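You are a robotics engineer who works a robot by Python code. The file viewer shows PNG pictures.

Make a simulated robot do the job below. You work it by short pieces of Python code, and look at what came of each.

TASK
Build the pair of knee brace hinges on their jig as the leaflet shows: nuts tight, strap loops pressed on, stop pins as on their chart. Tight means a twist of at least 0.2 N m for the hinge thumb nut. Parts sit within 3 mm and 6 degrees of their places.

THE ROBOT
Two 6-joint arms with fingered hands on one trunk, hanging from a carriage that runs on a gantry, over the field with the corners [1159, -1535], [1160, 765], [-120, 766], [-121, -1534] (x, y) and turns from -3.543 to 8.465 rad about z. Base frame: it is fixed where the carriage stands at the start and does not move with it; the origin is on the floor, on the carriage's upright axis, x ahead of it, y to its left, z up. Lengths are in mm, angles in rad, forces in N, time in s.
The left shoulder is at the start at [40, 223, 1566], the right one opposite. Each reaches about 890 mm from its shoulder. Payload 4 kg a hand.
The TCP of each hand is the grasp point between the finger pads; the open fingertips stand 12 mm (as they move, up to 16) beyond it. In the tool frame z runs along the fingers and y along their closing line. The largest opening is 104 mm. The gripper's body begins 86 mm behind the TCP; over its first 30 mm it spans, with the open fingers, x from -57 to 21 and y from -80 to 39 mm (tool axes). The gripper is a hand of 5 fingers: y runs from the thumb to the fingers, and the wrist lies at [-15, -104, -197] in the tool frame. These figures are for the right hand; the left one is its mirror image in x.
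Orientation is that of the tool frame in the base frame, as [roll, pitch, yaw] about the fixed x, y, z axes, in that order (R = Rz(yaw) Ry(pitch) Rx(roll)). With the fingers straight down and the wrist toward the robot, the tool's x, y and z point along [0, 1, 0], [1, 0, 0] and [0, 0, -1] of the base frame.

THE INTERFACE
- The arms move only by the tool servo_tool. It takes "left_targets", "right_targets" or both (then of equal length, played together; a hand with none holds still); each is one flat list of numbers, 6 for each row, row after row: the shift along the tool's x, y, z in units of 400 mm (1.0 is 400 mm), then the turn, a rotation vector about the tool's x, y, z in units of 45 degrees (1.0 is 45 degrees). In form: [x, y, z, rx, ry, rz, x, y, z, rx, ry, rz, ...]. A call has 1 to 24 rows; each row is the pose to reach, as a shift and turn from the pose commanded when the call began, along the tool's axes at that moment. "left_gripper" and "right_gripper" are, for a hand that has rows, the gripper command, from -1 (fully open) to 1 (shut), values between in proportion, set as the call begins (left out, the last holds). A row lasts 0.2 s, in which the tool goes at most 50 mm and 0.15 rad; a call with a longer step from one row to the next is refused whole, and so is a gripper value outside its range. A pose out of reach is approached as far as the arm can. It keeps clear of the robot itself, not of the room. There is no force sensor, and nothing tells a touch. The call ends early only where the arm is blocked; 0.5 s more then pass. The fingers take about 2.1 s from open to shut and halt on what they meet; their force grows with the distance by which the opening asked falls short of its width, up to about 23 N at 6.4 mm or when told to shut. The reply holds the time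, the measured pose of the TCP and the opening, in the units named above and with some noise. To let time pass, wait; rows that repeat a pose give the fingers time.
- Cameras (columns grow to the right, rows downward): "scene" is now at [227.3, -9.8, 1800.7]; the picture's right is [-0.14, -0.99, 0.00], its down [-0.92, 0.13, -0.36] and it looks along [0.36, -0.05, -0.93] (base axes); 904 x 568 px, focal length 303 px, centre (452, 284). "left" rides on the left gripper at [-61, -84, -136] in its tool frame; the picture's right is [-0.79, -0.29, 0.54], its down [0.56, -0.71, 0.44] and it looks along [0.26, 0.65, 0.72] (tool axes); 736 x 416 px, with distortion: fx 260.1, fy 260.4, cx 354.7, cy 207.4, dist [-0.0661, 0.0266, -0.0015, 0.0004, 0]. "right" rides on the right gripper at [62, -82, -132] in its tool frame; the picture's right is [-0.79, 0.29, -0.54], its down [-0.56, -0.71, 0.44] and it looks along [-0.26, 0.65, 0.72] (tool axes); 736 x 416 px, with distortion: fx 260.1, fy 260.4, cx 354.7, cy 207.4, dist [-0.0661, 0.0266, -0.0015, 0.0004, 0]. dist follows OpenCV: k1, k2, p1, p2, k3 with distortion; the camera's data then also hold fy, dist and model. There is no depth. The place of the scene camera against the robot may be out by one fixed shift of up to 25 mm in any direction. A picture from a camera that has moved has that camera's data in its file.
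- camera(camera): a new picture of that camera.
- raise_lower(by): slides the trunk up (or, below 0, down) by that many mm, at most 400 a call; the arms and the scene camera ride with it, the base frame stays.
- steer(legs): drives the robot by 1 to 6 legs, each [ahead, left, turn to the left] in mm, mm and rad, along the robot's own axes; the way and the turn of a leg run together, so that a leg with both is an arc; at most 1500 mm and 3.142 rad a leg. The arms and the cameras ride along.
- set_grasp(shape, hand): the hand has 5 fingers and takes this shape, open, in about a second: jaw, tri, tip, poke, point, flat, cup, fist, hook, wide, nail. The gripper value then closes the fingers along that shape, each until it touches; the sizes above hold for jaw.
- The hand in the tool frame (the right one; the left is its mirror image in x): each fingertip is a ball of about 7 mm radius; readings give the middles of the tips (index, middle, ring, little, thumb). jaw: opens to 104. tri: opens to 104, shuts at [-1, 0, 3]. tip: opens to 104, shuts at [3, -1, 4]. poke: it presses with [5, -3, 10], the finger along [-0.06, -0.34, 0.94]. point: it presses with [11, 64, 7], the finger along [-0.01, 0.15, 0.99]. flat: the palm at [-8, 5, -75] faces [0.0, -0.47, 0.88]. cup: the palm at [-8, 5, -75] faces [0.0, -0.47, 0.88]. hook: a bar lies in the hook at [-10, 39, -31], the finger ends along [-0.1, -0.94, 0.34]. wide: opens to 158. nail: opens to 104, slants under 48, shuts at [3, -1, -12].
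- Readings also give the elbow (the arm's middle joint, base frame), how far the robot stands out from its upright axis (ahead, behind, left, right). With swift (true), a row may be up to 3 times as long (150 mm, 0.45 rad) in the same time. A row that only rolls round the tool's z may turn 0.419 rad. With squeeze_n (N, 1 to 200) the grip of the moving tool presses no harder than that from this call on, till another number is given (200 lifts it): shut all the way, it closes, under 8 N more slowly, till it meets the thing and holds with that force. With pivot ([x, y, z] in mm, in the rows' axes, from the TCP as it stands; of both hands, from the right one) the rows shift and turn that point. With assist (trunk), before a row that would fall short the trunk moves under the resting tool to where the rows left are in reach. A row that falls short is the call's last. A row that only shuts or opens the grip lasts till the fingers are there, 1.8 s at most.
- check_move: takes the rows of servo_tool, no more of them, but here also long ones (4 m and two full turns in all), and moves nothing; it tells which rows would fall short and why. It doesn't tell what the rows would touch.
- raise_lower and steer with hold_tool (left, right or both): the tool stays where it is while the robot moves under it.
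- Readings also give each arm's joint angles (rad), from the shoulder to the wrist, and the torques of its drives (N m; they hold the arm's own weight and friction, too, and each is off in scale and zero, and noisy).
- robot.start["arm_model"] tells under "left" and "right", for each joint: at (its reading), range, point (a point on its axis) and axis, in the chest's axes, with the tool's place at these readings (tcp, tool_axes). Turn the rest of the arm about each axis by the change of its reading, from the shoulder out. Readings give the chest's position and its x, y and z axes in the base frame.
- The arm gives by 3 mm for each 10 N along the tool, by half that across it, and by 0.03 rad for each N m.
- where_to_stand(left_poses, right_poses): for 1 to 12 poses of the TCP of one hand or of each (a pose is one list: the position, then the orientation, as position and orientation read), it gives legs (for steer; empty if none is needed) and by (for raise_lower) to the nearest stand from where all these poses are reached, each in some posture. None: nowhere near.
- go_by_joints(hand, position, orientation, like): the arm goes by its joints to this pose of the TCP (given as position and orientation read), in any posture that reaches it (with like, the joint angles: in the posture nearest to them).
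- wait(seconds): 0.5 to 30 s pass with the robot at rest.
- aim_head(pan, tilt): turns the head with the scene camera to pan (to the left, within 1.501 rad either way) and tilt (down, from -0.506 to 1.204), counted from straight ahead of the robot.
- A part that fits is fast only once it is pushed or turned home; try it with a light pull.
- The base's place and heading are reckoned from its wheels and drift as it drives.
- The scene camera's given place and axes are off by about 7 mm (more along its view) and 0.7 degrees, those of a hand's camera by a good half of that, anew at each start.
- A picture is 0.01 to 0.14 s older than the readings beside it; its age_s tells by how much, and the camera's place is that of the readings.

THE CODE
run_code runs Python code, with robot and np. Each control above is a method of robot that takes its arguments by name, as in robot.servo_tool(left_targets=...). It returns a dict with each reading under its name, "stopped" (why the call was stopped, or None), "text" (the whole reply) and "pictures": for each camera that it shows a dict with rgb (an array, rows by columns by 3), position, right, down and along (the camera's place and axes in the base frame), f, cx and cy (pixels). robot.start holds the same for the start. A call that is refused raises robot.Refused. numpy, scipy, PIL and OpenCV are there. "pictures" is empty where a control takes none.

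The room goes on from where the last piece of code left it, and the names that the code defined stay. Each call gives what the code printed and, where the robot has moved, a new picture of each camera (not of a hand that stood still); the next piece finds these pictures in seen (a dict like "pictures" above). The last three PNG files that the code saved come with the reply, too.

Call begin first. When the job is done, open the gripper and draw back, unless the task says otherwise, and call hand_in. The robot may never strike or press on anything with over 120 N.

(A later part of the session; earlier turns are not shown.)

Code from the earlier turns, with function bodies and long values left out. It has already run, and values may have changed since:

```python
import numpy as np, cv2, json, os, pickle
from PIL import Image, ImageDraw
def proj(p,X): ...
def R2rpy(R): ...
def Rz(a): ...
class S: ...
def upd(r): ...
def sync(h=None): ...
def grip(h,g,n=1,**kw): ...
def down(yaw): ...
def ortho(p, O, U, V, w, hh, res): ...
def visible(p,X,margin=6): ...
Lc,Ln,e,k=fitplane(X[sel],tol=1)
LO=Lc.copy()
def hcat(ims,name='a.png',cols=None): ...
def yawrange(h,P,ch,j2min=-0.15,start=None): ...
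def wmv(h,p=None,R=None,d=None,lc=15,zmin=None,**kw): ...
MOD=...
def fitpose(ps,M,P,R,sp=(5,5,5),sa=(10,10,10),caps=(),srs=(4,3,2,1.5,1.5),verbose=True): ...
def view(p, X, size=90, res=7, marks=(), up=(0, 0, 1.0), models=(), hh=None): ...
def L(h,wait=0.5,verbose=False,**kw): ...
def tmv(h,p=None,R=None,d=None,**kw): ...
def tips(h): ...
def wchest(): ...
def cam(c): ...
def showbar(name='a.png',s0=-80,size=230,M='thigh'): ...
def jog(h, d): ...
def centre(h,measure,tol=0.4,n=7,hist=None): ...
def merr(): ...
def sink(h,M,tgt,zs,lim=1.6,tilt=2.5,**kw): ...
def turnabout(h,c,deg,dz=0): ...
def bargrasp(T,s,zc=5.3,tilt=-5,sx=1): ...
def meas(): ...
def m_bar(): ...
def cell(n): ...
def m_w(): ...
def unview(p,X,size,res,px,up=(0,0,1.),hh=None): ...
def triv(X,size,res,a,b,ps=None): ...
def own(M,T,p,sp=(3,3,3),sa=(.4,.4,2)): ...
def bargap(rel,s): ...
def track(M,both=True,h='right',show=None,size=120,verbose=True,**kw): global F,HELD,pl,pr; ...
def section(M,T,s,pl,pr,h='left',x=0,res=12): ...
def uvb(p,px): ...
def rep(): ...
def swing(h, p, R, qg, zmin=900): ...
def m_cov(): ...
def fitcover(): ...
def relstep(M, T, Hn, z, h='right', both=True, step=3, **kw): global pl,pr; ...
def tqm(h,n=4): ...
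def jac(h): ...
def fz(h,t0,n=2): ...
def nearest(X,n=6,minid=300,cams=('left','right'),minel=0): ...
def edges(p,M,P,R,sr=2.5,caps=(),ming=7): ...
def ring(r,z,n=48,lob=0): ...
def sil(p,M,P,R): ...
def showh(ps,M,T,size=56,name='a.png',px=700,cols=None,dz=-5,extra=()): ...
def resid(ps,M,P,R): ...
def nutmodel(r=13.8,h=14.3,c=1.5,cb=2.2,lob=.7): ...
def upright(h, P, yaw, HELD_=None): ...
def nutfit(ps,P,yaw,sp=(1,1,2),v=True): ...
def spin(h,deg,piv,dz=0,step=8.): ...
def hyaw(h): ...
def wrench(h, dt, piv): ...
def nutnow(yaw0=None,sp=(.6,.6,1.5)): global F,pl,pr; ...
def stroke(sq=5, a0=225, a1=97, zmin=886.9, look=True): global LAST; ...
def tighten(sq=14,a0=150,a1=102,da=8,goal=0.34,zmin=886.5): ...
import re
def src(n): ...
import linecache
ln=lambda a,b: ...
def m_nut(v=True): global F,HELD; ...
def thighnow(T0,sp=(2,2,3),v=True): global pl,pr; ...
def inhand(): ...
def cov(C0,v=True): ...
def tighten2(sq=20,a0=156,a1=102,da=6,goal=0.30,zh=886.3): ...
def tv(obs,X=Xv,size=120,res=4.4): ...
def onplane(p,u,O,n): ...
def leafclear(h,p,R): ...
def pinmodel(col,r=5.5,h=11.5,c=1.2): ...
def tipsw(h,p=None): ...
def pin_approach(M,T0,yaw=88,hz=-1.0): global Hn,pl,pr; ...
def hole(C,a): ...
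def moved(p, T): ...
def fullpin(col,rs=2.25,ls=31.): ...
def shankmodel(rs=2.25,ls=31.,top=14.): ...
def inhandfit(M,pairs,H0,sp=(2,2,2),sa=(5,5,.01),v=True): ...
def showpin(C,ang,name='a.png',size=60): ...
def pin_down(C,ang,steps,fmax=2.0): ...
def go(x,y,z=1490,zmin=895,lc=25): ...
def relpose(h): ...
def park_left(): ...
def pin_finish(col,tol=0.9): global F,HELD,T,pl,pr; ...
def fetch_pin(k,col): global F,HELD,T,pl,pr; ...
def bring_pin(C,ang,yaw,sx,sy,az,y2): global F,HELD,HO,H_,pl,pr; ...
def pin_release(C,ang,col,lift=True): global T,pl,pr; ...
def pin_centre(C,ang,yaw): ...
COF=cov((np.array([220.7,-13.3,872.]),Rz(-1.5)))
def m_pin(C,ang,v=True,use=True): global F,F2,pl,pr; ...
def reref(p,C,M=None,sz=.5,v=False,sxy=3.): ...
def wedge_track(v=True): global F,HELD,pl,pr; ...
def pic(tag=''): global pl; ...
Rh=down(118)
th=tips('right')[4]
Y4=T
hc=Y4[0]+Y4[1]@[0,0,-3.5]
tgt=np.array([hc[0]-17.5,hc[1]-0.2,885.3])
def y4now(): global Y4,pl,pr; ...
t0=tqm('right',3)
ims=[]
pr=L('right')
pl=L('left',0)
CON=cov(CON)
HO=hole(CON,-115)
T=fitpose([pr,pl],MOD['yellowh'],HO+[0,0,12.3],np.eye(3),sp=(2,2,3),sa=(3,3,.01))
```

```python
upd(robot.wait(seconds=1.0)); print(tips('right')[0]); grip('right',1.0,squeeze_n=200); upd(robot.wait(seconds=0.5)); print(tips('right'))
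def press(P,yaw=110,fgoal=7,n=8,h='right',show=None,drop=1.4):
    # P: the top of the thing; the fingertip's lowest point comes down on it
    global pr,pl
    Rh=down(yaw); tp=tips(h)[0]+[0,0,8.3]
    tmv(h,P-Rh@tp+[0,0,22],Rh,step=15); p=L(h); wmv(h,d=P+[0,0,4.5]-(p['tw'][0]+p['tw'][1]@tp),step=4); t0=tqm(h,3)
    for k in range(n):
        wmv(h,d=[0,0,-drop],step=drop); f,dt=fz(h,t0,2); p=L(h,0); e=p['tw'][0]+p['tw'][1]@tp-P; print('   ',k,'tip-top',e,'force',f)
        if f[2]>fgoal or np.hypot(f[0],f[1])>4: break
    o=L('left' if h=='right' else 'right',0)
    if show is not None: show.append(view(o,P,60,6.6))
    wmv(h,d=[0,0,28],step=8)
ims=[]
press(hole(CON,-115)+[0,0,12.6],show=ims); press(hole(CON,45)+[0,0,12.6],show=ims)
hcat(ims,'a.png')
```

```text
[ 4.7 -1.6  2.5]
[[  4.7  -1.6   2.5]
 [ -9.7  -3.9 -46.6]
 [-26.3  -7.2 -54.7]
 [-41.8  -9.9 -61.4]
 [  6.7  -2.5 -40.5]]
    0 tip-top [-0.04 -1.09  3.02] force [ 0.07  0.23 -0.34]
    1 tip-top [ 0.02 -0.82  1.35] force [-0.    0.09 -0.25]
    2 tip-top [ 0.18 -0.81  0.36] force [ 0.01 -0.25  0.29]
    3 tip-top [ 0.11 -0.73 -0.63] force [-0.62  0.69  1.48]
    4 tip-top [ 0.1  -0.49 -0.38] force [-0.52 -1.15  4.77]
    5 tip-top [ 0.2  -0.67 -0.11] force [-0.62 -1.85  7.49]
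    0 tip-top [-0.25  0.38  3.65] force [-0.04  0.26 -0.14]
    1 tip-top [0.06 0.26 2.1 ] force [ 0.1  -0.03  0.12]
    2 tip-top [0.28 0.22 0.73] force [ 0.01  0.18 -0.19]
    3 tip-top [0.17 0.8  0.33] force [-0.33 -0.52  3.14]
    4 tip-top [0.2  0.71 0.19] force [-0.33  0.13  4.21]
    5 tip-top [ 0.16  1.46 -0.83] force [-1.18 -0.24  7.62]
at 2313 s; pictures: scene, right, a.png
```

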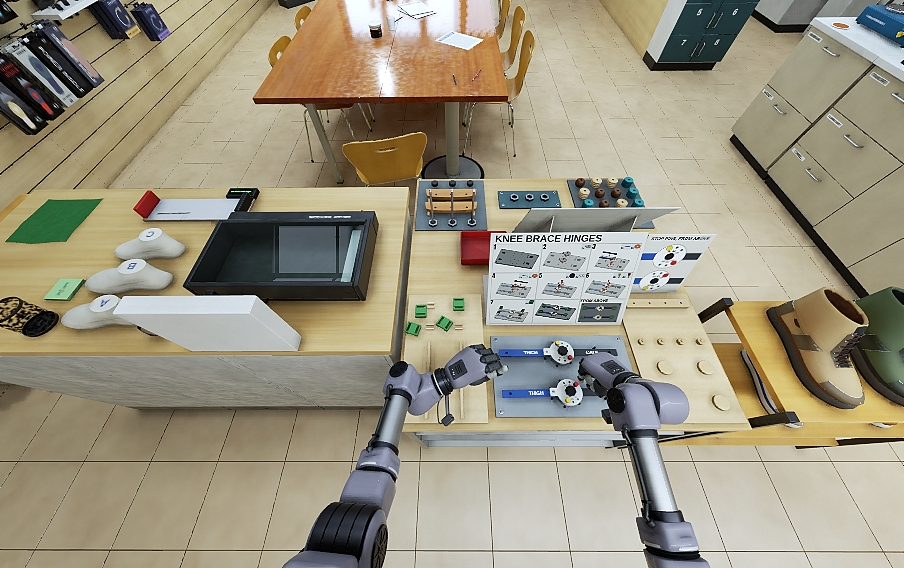

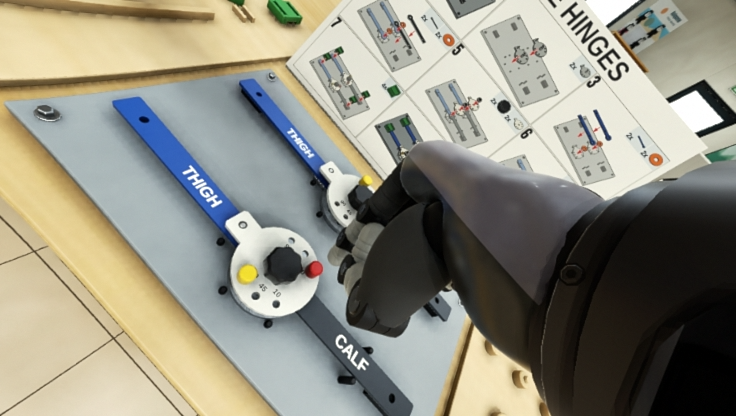

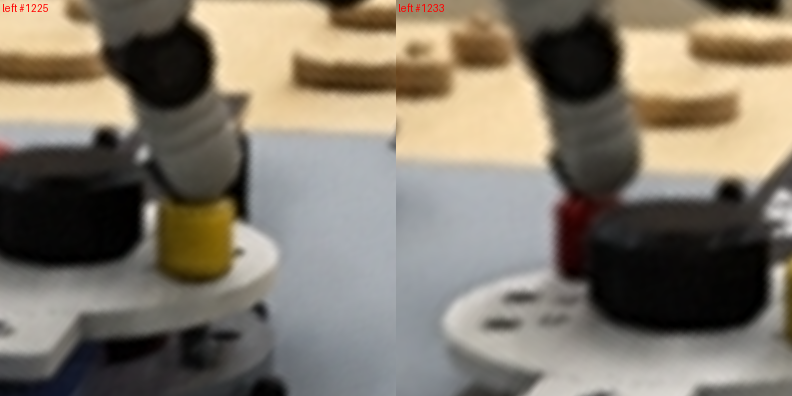

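```python
print(yawrange('right',[238,-32,895],wchest()),yawrange('right',[210,10,895],wchest()))
ims=[]; wmv('right',d=[0,0,8])
tmv('right',[245,-40,928],down(110),step=20); pr=L('right'); pl=L('left',0); COF=cov(COF)
press(hole(COF,-45)+[0,0,12.6],show=ims); press(hole(COF,115)+[0,0,12.6],show=ims)
hcat(ims,'a.png')
```

```text
[[-1, 169]] [[19, 149]]
      cover [220.67 -13.35 871.81] [ 0.29 -0.16 -1.54] n 294 res 0.31
    0 tip-top [0.08 0.92 3.26] force [-0.03  0.01  0.17]
    1 tip-top [0.12 0.84 1.69] force [-0.1   0.02 -0.13]
    2 tip-top [ 0.27  1.13 -0.09] force [-0.04 -0.07  0.37]
    3 tip-top [ 0.21  1.37 -0.15] force [-0.33  0.43  1.78]
    4 tip-top [ 0.52  0.99 -0.88] force [-0.34 -0.64  4.65]
    5 tip-top [ 0.51  2.29 -0.47] force [-1.   -1.76  8.21]
    0 tip-top [0.38 0.85 3.44] force [ 0.09 -0.39  0.54]
    1 tip-top [-0.66  0.8   2.5 ] force [ 0.03  0.04 -0.13]
    2 tip-top [0.16 0.51 0.04] force [-0.1   0.06  0.06]
    3 tip-top [-0.85  0.53 -0.06] force [ 0.17 -0.06 -0.06]
    4 tip-top [ 0.04  1.15 -1.94] force [-0.24 -0.08  2.53]
    5 tip-top [ 0.11  1.72 -1.62] force [-0.14 -0.65  4.29]
    6 tip-top [ 0.07  2.57 -2.03] force [-0.63 -0.68  6.21]
    7 tip-top [ 0.21  2.2  -1.29] force [-0.52 -2.08  9.54]
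at 2350 s; pictures: scene, right, a.png
```

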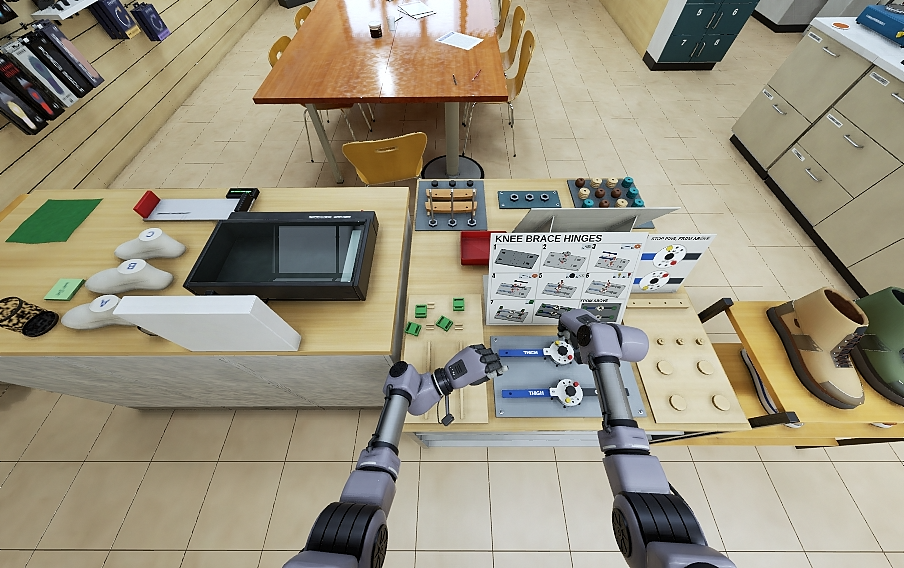

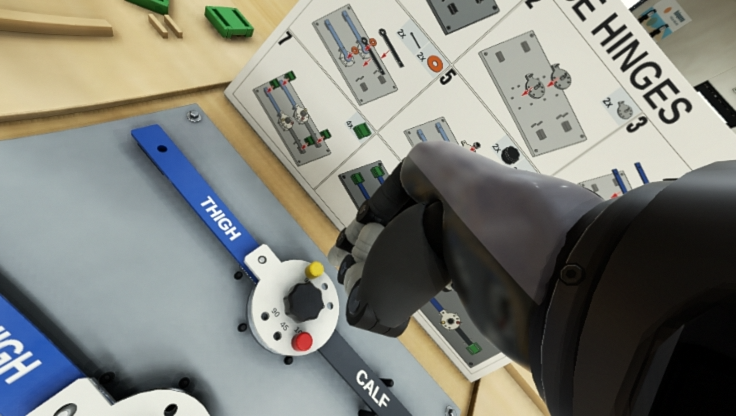

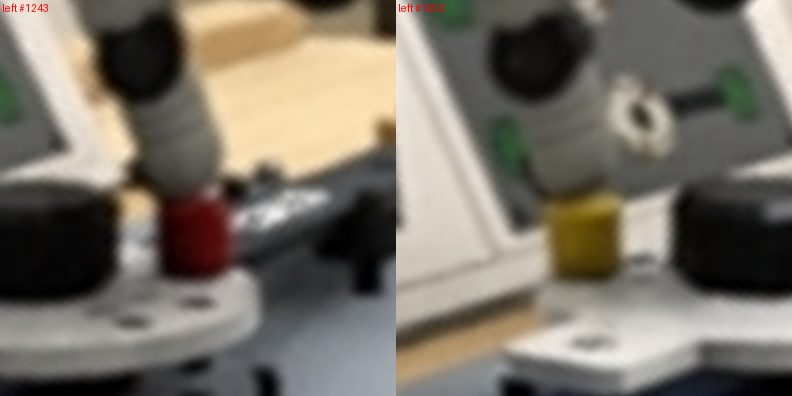

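```python
wmv('right',d=[0,-20,25],step=15); tmv('right',[290,-110,985],down(92),step=25)
pr=L('right'); pl=L('left',0); PA=(pr,pl)
tmv('right',[215,-120,985],down(100),step=25); PB=L('right')
BARS={}
def bars(ps,v=True):
    for nm,C in (('far',COF),('near',CON)):
        for M_,z_,hx in (('thigh',863.,-158.),('calf',868.4,137.7)):
            T0=BARS.get((nm,M_),(np.r_[C[0][:2],z_],Rz(-1.2 if M_=='thigh' else -0.3)))
            T_=fitpose(ps,MOD[M_],np.r_[C[0][:2],z_],T0[1],sp=(1,.4,.5),sa=(.5,.2,2),verbose=False); BARS[(nm,M_)]=T_
            if v: print(nm,M_,T_[0],np.degrees(R2rpy(T_[1])),'hole',T_[0]+T_[1]@[hx,0,0],'n',[len(edges(p,MOD[M_],*T_,1.)[0]) for p in ps])
CON=cov(CON); COF=cov(COF); bars([pr,pl,PB])
hcat([view(p,[220,-70,865],400,2.0,hh=220,models=[(MOD[k[1]],*T_) for k,T_ in BARS.items()],up=(0,1.,0)) for p in (pr,PB)],'a.png')
```

```text
cover [ 219.72 -124.89  871.7 ] [ 0.13 -0.31 -1.3 ] n 320 res 0.27
      cover [220.56 -13.14 871.81] [ 0.27 -0.18 -1.6 ] n 318 res 0.31
far thigh [220.28 -12.42 862.85] [ 0.3  -0.32 -0.27] hole [ 62.28 -11.69 861.96] n [101, 86, 98]
far calf [223.15 -12.63 870.02] [-0.81  0.2  -1.74] hole [360.78 -16.8  869.54] n [61, 70, 16]
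near thigh [ 220.03 -124.28  863.38] [-1.69 -0.2   0.91] hole [  62.05 -126.8   862.83] n [95, 95, 107]
near calf [ 220.96 -124.62  868.53] [-0.22  0.25  0.02] hole [ 358.66 -124.57  867.94] n [100, 46, 99]
at 2355 s; pictures: scene, right, a.png
```

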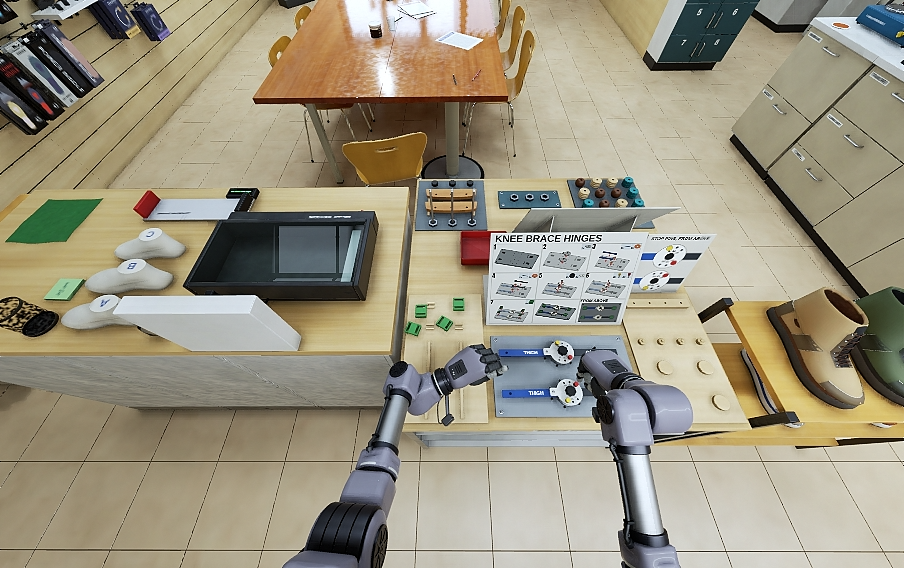

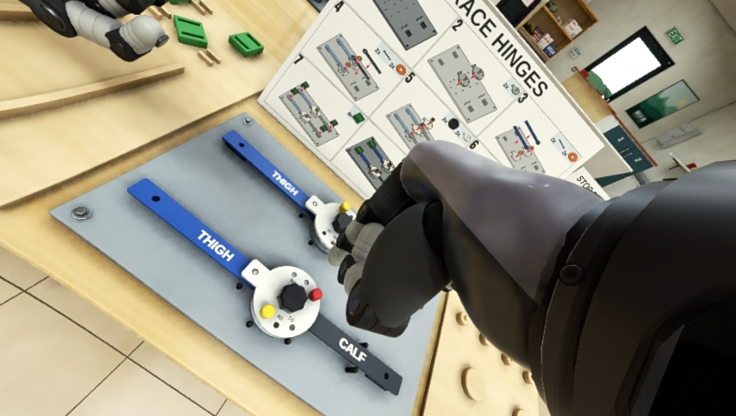

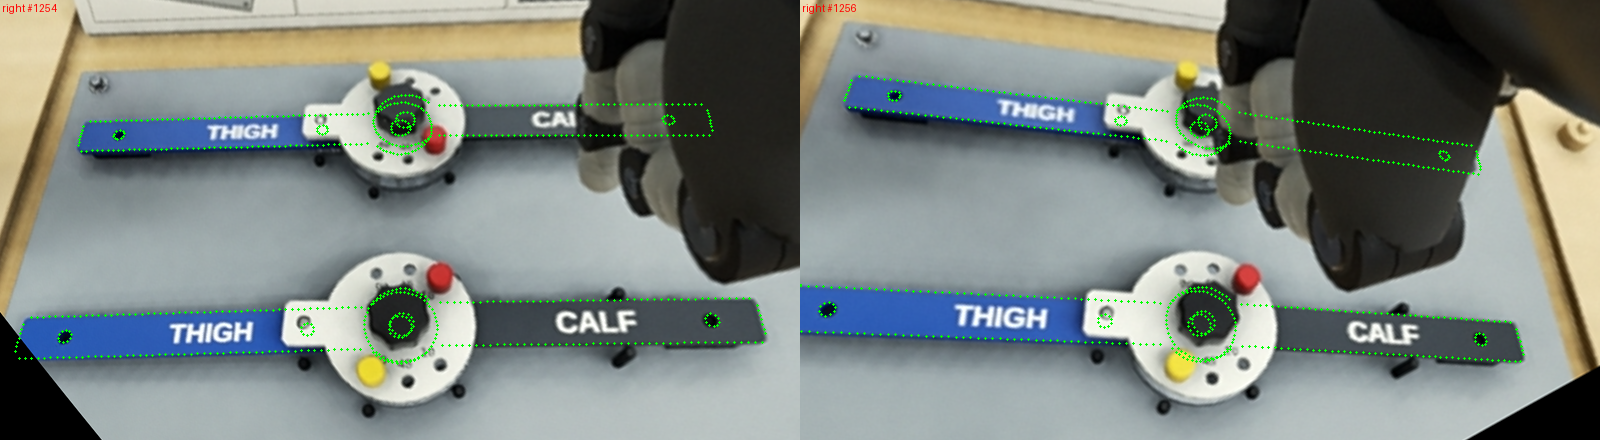

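```python
ks=sorted(int(k[4:]) for k in linecache.cache if re.fullmatch(r'code\d+',k))
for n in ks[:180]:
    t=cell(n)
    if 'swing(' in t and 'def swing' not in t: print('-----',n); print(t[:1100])
ps=nearest(np.array([-130,110,855.]),n=6,minid=0); print([(p['id'],p['position'].round()) for p in ps])
hcat([view(p,[-140,110,855],230,2.3) for p in ps],'a.png',3)
```

```text
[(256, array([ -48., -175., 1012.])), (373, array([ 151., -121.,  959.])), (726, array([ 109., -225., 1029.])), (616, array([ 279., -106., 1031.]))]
at 2355 s; pictures: a.png
```

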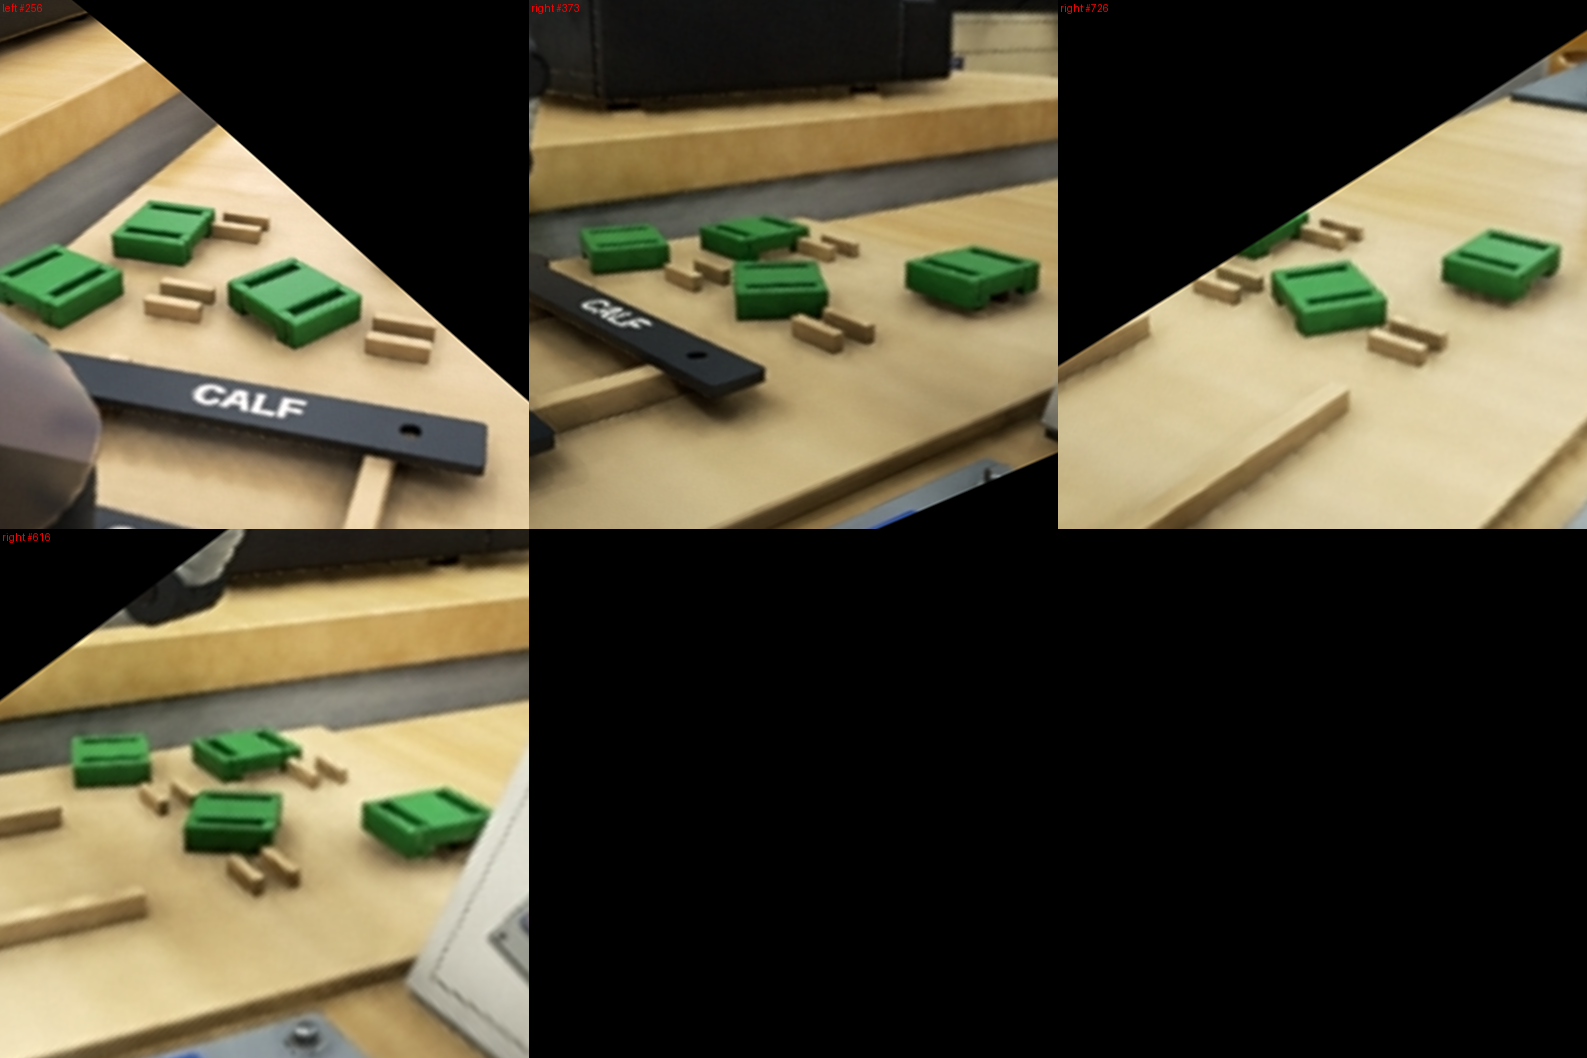

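```python
import inspect,os,time
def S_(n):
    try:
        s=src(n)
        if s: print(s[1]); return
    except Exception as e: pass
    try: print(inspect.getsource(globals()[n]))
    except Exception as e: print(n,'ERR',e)
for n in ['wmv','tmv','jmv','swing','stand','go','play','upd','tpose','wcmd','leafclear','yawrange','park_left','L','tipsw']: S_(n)
```

```text
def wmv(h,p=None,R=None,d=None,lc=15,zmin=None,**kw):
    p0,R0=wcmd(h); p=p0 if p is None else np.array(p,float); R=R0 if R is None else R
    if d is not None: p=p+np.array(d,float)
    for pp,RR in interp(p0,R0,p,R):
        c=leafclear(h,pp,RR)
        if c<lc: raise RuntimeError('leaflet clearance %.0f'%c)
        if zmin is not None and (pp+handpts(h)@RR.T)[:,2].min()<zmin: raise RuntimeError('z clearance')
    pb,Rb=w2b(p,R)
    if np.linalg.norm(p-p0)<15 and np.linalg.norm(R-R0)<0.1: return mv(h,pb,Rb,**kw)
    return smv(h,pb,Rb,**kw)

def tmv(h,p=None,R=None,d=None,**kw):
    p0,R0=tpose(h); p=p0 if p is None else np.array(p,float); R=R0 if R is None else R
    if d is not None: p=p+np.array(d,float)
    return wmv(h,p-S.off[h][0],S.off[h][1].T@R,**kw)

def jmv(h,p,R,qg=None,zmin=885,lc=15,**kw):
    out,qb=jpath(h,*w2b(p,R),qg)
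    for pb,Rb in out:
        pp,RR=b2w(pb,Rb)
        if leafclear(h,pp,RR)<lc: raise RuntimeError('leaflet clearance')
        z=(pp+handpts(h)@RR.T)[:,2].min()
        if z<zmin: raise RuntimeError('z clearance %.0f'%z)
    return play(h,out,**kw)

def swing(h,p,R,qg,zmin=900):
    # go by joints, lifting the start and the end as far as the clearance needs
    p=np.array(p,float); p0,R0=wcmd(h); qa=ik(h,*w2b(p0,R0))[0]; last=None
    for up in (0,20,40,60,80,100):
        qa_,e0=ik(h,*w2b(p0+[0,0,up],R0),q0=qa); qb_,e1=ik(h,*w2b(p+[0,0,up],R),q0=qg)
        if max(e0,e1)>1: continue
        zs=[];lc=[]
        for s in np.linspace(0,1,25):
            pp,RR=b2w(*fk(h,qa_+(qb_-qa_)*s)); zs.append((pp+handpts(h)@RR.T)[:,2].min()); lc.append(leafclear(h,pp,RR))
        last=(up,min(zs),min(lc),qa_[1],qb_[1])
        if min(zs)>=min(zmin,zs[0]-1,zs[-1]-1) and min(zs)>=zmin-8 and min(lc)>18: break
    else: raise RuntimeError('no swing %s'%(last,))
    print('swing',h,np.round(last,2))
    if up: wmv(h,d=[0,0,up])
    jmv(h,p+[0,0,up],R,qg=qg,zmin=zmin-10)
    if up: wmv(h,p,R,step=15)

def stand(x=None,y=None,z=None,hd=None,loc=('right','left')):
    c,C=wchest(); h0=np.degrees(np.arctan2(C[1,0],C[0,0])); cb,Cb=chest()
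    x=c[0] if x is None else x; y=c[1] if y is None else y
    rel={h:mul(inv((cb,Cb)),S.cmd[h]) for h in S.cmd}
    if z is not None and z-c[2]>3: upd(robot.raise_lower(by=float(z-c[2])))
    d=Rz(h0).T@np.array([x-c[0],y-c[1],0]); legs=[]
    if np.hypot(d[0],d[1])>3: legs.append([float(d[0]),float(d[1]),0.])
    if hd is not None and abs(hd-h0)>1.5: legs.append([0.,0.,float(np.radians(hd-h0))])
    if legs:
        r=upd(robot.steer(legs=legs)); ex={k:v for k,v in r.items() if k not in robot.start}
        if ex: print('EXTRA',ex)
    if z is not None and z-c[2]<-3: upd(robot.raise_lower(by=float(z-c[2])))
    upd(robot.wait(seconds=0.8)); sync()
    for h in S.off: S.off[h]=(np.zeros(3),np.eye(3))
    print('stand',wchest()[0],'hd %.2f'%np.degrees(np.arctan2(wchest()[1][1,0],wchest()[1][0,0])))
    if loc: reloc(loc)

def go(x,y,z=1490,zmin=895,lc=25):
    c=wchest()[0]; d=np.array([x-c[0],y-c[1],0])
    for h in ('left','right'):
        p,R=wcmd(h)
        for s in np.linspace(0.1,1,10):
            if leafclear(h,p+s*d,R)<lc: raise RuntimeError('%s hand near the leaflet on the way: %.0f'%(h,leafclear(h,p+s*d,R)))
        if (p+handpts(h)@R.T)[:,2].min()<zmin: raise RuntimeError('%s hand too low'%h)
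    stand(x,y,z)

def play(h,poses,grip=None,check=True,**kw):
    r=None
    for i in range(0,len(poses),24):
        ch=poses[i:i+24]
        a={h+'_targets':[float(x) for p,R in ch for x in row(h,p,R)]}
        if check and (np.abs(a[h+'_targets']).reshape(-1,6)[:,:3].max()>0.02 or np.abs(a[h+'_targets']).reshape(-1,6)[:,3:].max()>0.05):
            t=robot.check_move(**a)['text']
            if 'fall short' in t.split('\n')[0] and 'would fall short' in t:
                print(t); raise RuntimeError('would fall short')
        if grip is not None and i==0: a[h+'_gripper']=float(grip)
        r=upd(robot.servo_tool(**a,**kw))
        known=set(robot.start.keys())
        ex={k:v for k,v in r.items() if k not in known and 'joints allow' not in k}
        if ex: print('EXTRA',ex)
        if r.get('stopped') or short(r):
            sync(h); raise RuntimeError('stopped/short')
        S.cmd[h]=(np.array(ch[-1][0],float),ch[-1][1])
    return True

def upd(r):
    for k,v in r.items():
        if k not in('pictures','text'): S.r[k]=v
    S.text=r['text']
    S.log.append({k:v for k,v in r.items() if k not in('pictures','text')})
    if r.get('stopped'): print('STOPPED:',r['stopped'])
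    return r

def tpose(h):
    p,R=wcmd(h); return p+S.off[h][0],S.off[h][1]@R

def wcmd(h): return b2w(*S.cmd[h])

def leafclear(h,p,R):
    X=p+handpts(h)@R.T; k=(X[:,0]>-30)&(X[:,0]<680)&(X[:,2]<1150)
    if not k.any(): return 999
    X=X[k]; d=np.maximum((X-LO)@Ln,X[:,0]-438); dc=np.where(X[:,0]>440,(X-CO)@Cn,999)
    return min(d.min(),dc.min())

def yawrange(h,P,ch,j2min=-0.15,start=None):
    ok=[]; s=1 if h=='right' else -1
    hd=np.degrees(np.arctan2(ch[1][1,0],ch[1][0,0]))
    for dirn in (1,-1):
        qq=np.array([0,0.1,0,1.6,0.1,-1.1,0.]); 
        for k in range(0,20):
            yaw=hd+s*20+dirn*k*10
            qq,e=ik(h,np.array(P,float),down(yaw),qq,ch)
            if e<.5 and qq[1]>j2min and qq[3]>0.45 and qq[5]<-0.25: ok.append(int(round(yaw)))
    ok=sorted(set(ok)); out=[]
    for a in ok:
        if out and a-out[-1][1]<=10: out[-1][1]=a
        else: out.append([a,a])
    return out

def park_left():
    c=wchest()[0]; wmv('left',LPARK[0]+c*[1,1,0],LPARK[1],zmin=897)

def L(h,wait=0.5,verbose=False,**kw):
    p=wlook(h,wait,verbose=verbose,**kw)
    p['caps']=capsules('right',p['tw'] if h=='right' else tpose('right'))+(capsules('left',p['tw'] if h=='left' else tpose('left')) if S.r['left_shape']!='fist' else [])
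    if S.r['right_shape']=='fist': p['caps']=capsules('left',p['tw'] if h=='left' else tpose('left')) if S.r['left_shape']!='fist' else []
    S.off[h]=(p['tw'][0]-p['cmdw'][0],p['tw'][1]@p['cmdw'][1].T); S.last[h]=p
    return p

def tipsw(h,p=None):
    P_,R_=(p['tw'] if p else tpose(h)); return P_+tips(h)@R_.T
at 2355 s; pictures: none, as the robot has not moved
```

```python
P_=S.pics if isinstance(S.pics,dict) else {p['id']:p for p in S.pics}
print(type(S.pics),len(P_))
ims=[]
for i in (256,373,726,616):
    p=P_[i]; print(i,p['cam'],p['position'].round())
    ims.append(view(p,[-150,105,850],240,3.2,hh=160))
hcat(ims,'a.png',2)
r=robot.camera(camera='scene'); Image.fromarray(r['pictures']['scene']['rgb']).save('b.png')
print([f for f in os.listdir('.') if f.endswith('.png')])
```

```text
<class 'list'> 1257
256 left [ -48. -175. 1012.]
373 right [ 151. -121.  959.]
726 right [ 109. -225. 1029.]
616 right [ 279. -106. 1031.]
['a.png', 'c.png', 'b.png']
at 2355 s; pictures: a.png, b.png
```

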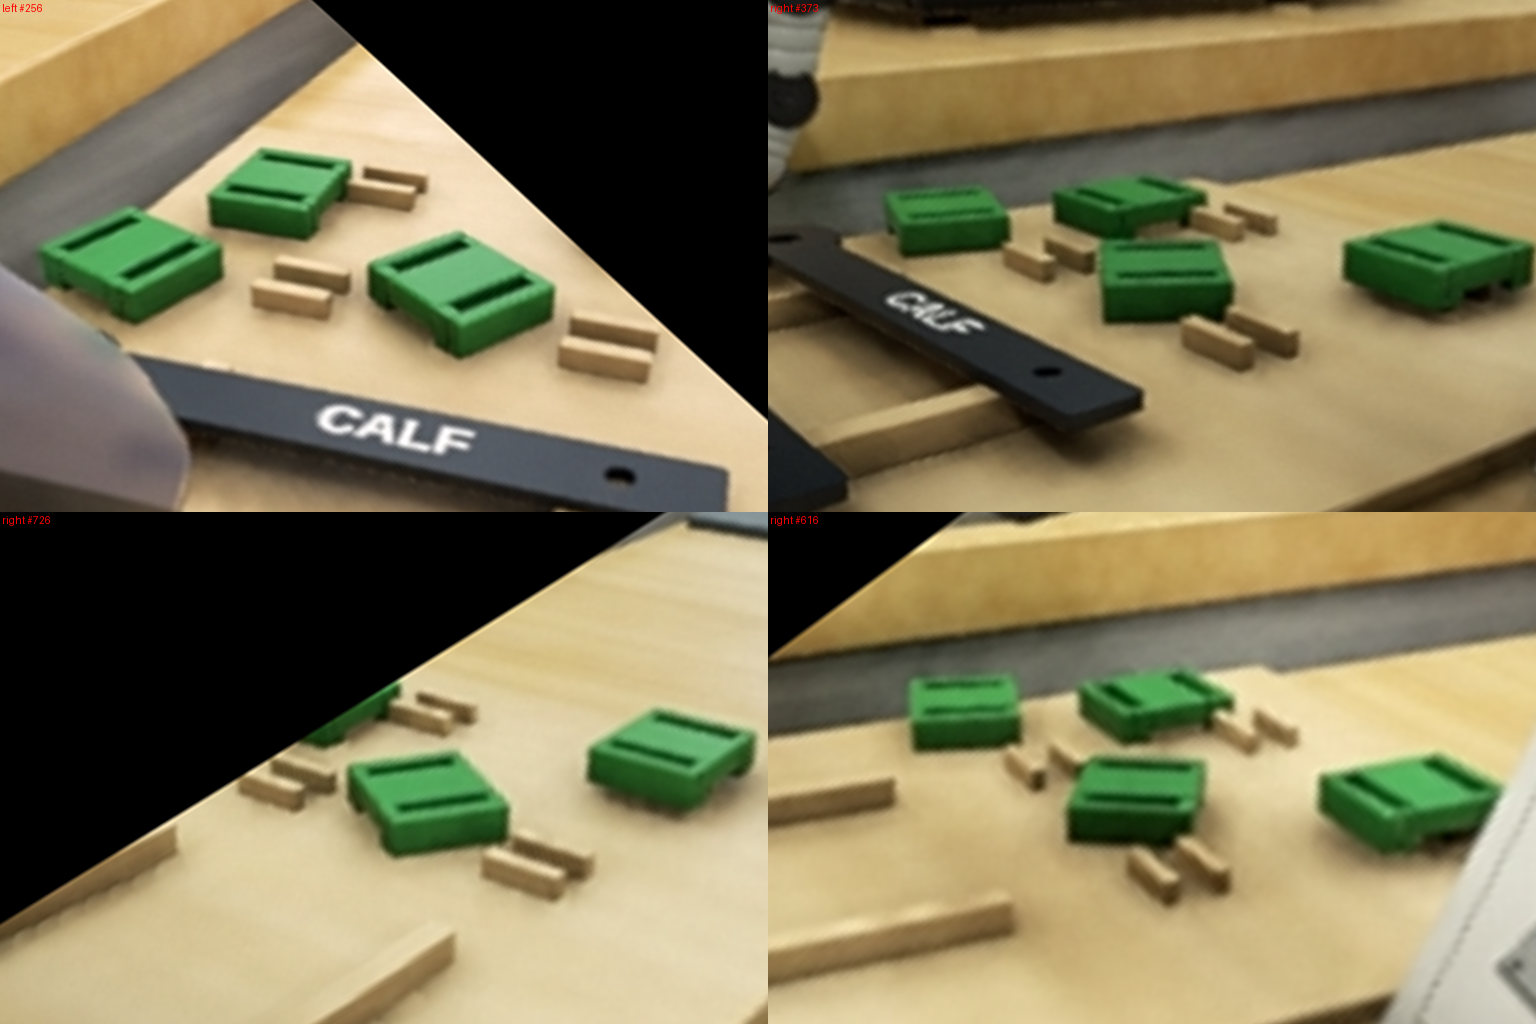

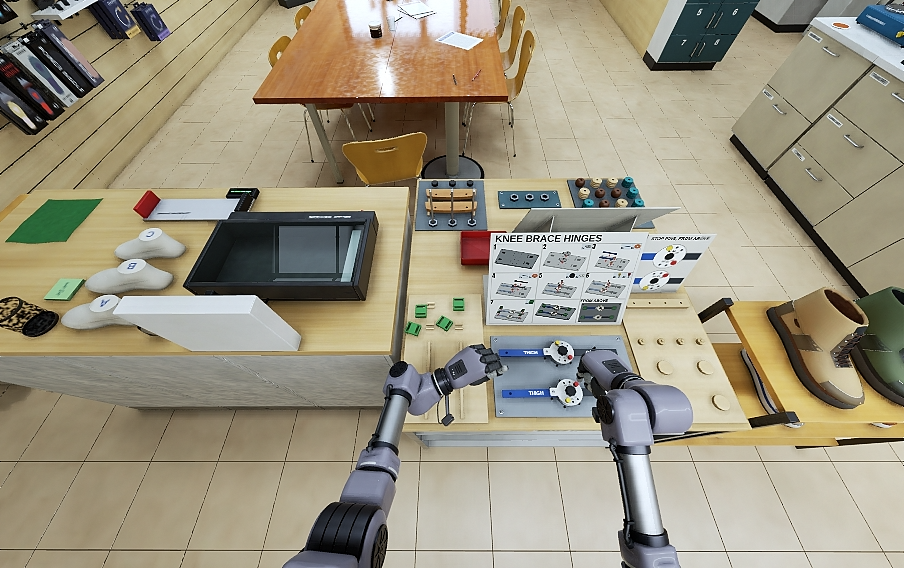

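```python
print([(p['id'],p['cam']) for p in S.pics[:40]])
sp_=robot.start['pictures']; print(sp_.keys())
ims=[]
cand=[p for p in S.pics if p['cam']=='scene' and visible(p,np.array([-150,105,850.]),10)]
print([p['id'] for p in cand])
for p in cand[:2]+cand[-2:]:
    ims.append(view(p,[-150,105,850],300,2.5,hh=200))
hcat(ims,'a.png',2)
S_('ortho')
print(LO,Ln)
```

```text
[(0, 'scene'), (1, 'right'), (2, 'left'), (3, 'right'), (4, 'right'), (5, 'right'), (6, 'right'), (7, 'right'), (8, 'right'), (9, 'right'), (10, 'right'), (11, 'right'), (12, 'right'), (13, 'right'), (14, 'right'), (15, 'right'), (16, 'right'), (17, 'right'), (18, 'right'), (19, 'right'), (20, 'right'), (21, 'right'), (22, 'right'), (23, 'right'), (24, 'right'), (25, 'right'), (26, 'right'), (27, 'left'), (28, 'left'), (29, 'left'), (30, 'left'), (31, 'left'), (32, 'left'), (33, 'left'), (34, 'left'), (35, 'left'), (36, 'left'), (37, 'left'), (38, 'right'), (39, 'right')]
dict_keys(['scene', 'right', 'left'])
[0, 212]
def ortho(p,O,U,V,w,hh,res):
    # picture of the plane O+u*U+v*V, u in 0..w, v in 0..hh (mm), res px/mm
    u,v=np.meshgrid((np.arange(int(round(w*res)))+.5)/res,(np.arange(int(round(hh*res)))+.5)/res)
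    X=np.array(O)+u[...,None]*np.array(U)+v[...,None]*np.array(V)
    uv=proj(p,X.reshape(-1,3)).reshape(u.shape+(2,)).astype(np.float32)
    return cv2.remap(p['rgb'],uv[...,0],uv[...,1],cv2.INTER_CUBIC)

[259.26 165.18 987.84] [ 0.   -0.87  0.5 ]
at 2355 s; pictures: a.png
```

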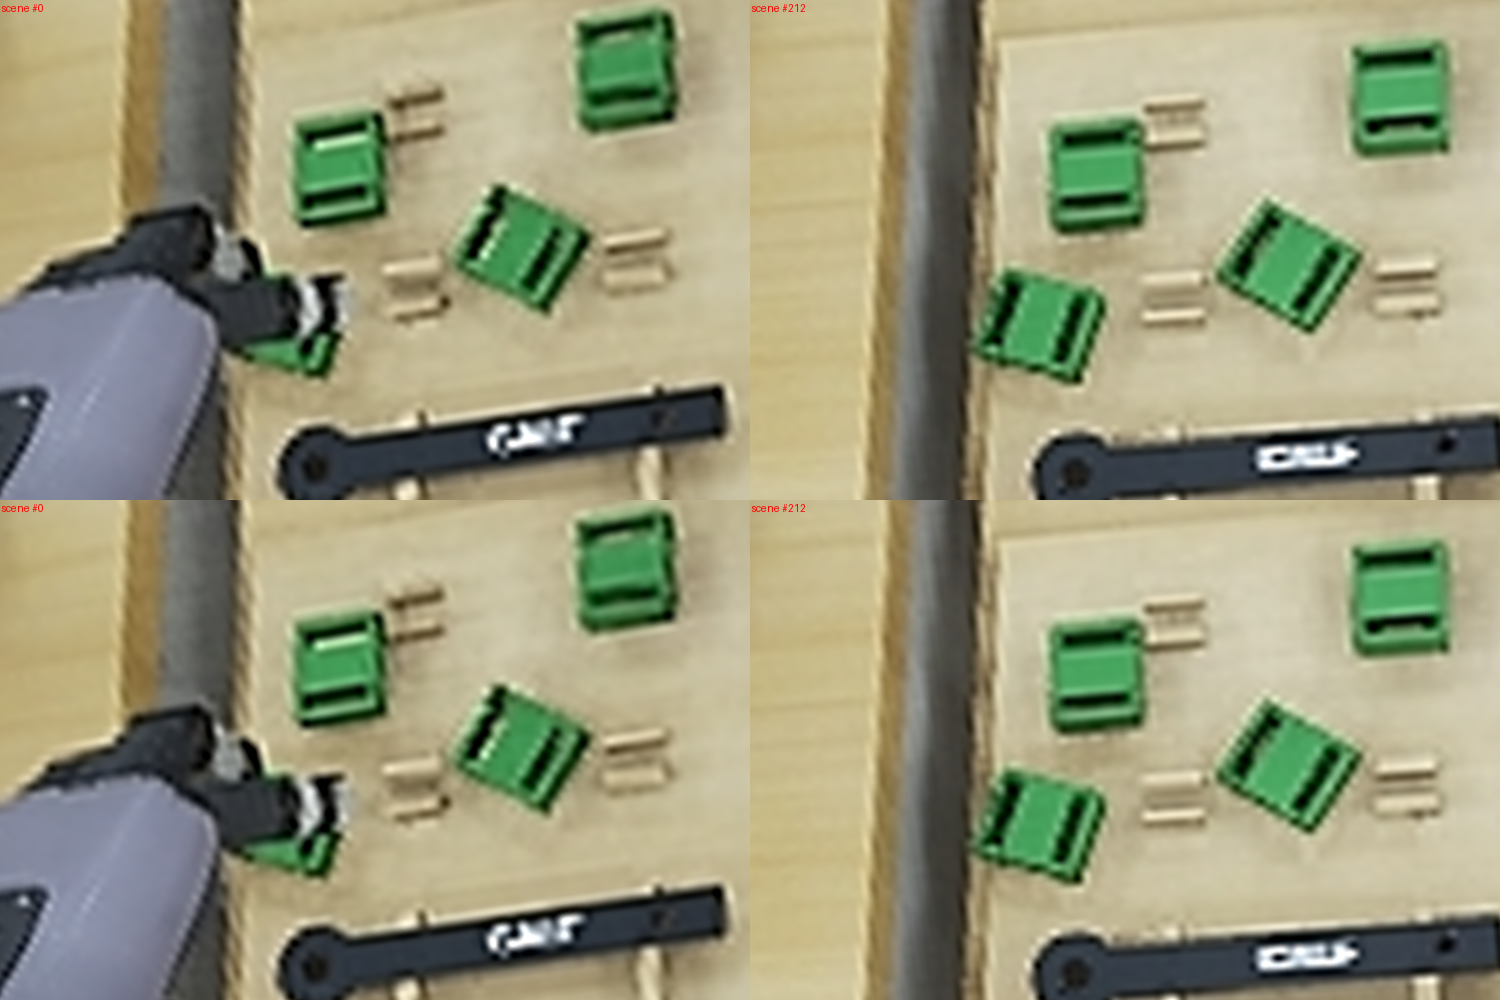

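```python
Vd=np.cross(Ln,[1,0,0.]); Vd*=-np.sign(Vd[2]); print(Vd)
def leafpt(x,z): 
    t=(z-LO[2])/Vd[2]; Pp=LO+t*Vd; Pp[0]=x; return Pp
ims=[]
for x in (72,216,360):
    X=leafpt(x,892); best=[]
    for p in S.pics:
        if p['cam']=='scene' or 'tw' not in p or not visible(p,X,50): continue
        u=proj(p,X)
        if p['cam']=='right' and u[0]>280 and u[1]>100: continue
        if p['cam']=='left' and u[0]<420 and u[1]>100: continue
        a=proj(p,X+[1,0,0])-u; b=proj(p,X+Vd)-u; best.append((abs(a[0]*b[1]-a[1]*b[0]),p['id']))
    best.sort(reverse=True); print(best[:6])
    for _,i in (best[0],best[8]):
        ims.append(ortho(S.pics[i],X-[75,0,0]-Vd*48,[1,0,0],Vd,150,96,5))
hcat(ims,'a.png',2)
```

```text
[ 0.   -0.5  -0.87]
[(np.float64(1.3256448410600183), 576), (np.float64(1.3254083355854258), 574), (np.float64(1.2897303490560783), 594), (np.float64(1.288388687897915), 582), (np.float64(1.2823255262589592), 596), (np.float64(1.2798073365646223), 578)]
[(np.float64(1.492952155716414), 241), (np.float64(1.4857041410211858), 243), (np.float64(1.4838094717300343), 239), (np.float64(1.4431839815338985), 237), (np.float64(1.413896116380367), 235), (np.float64(0.8163553194578809), 297)]
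[(np.float64(5.316777938909564), 885), (np.float64(5.310026427863747), 887), (np.float64(4.474512145166358), 883), (np.float64(3.7531683058431637), 881), (np.float64(3.4155616023419633), 889), (np.float64(2.5172406314154614), 879)]
at 2355 s; pictures: a.png
```

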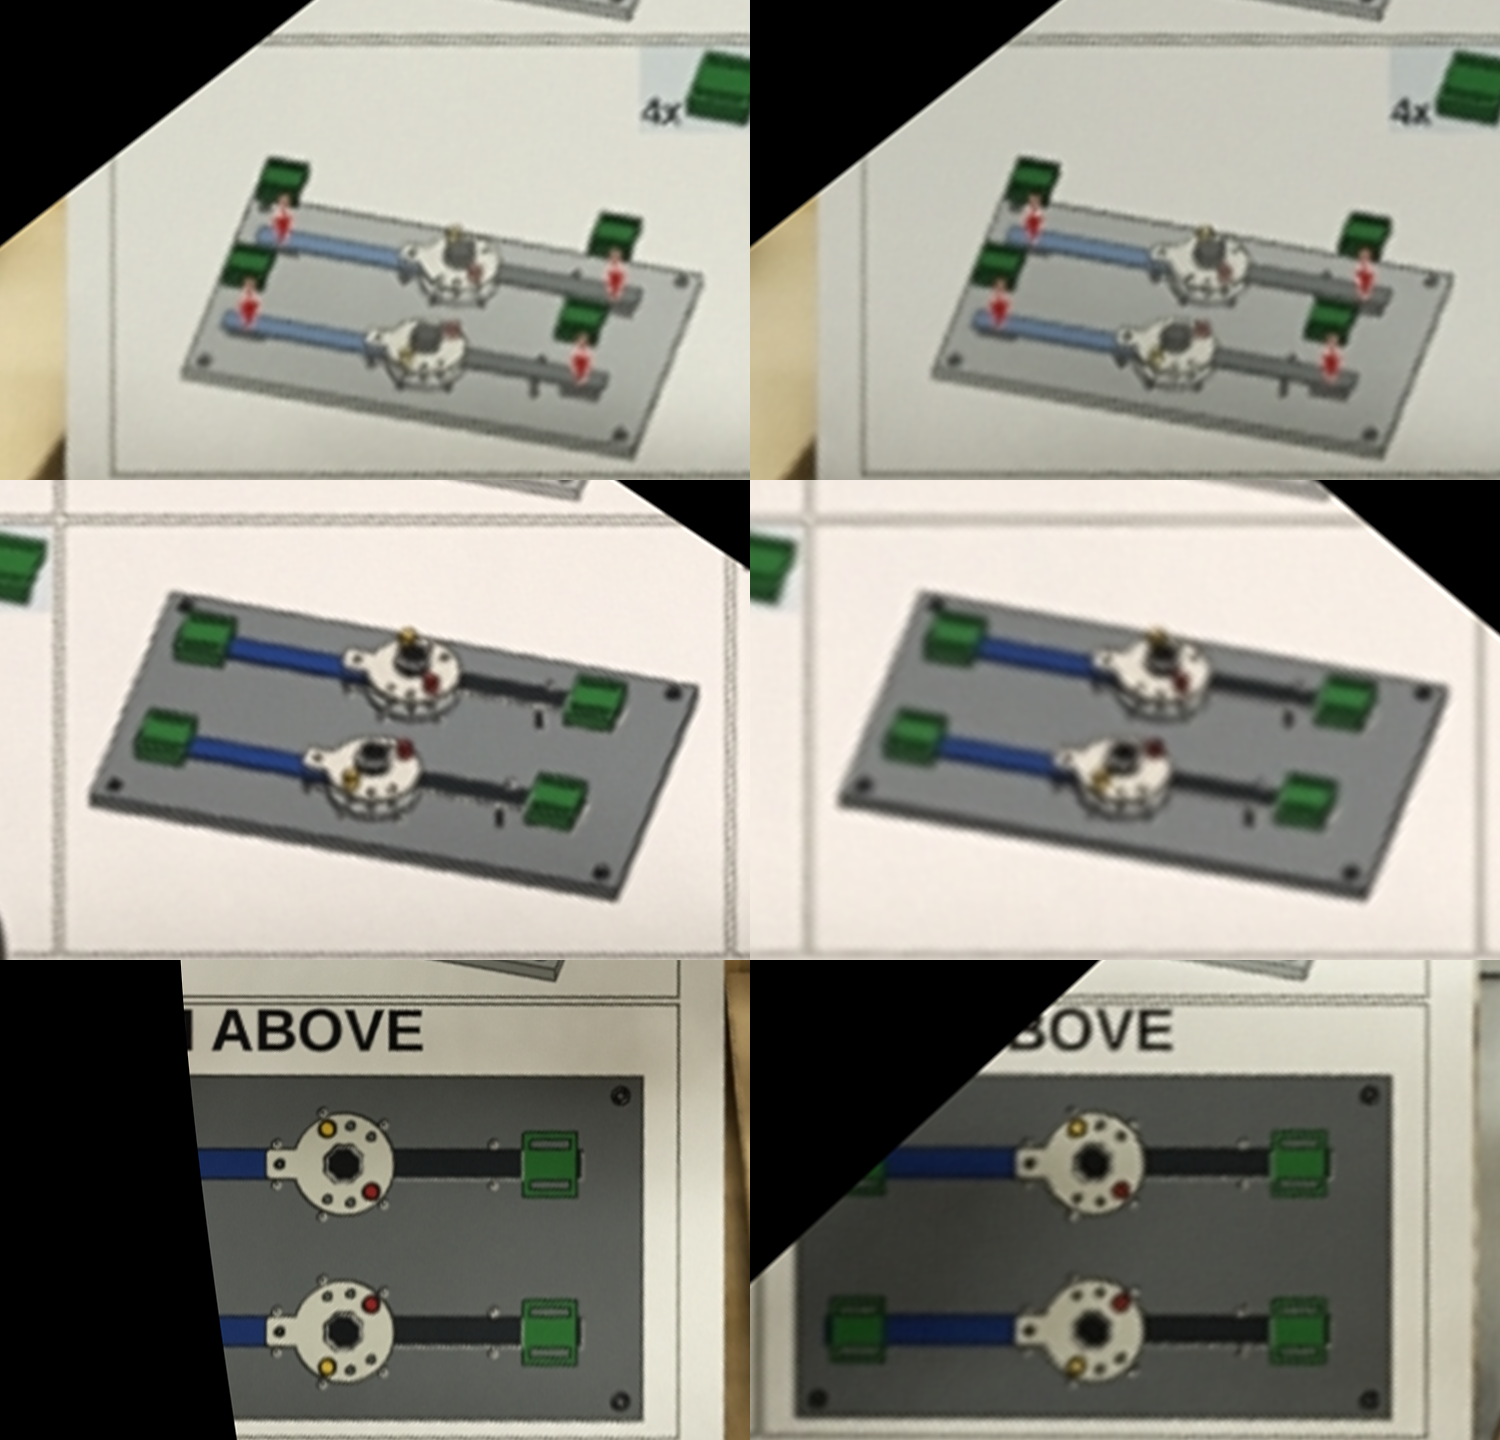

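```python
import linecache
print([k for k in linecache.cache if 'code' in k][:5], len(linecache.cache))
C0=wchest()[1]; print(wchest()[0], np.round(C0,2))
LP={'A':(-75,155),'B':(-122,85),'C':(-197,127),'D':(-218,67)}
for stp in ((100,-400),(100,-330),(200,-330),(0,-330),(-100,-330),(-100,-250)):
    ch=(np.array([stp[0],stp[1],1490.]),C0)
    print(stp,{k:yawrange('left',[v[0],v[1],857],ch) for k,v in LP.items()})
print(S.r.keys())
print({k:v for k,v in S.r.items() if 'stand' in k or 'out' in k})
```

```text
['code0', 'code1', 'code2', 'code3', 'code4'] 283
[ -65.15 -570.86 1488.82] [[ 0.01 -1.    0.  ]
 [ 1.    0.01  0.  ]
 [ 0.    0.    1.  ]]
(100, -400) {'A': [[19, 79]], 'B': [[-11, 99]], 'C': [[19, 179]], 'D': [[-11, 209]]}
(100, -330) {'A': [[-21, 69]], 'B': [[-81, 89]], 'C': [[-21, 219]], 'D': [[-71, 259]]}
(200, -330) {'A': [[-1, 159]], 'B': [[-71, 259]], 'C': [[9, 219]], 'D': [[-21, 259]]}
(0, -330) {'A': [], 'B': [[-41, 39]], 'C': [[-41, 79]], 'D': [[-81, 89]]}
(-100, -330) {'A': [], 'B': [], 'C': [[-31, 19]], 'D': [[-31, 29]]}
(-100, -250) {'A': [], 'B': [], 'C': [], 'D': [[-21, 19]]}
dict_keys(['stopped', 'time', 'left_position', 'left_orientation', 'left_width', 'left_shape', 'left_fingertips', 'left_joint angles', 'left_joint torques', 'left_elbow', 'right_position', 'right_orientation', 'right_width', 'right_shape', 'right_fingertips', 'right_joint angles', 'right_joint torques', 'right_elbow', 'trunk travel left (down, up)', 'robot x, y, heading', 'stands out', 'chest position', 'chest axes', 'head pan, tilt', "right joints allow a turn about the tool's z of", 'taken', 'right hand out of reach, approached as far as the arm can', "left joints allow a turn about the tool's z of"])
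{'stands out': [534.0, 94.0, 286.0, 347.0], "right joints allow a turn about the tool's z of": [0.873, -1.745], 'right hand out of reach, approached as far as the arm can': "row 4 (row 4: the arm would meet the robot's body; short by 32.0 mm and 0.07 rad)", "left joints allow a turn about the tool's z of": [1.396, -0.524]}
at 2355 s; pictures: none, as the robot has not moved
```

```python
hits=[n for n in range(150,283) if 'swing(' in cell(n)]
print(hits)
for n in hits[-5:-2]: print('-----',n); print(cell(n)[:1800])
ims=[]
for i in (256,373,616,726):
    p=S.pics[i]; ims.append(view(p,[-270,80,880],420,1.8,hh=280,marks=[(np.array([[-240,-100,846.8],[-240,170,846.8]]),(255,0,0))]))
hcat(ims,'a.png',2)
```

```text
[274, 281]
at 2355 s; pictures: a.png
```

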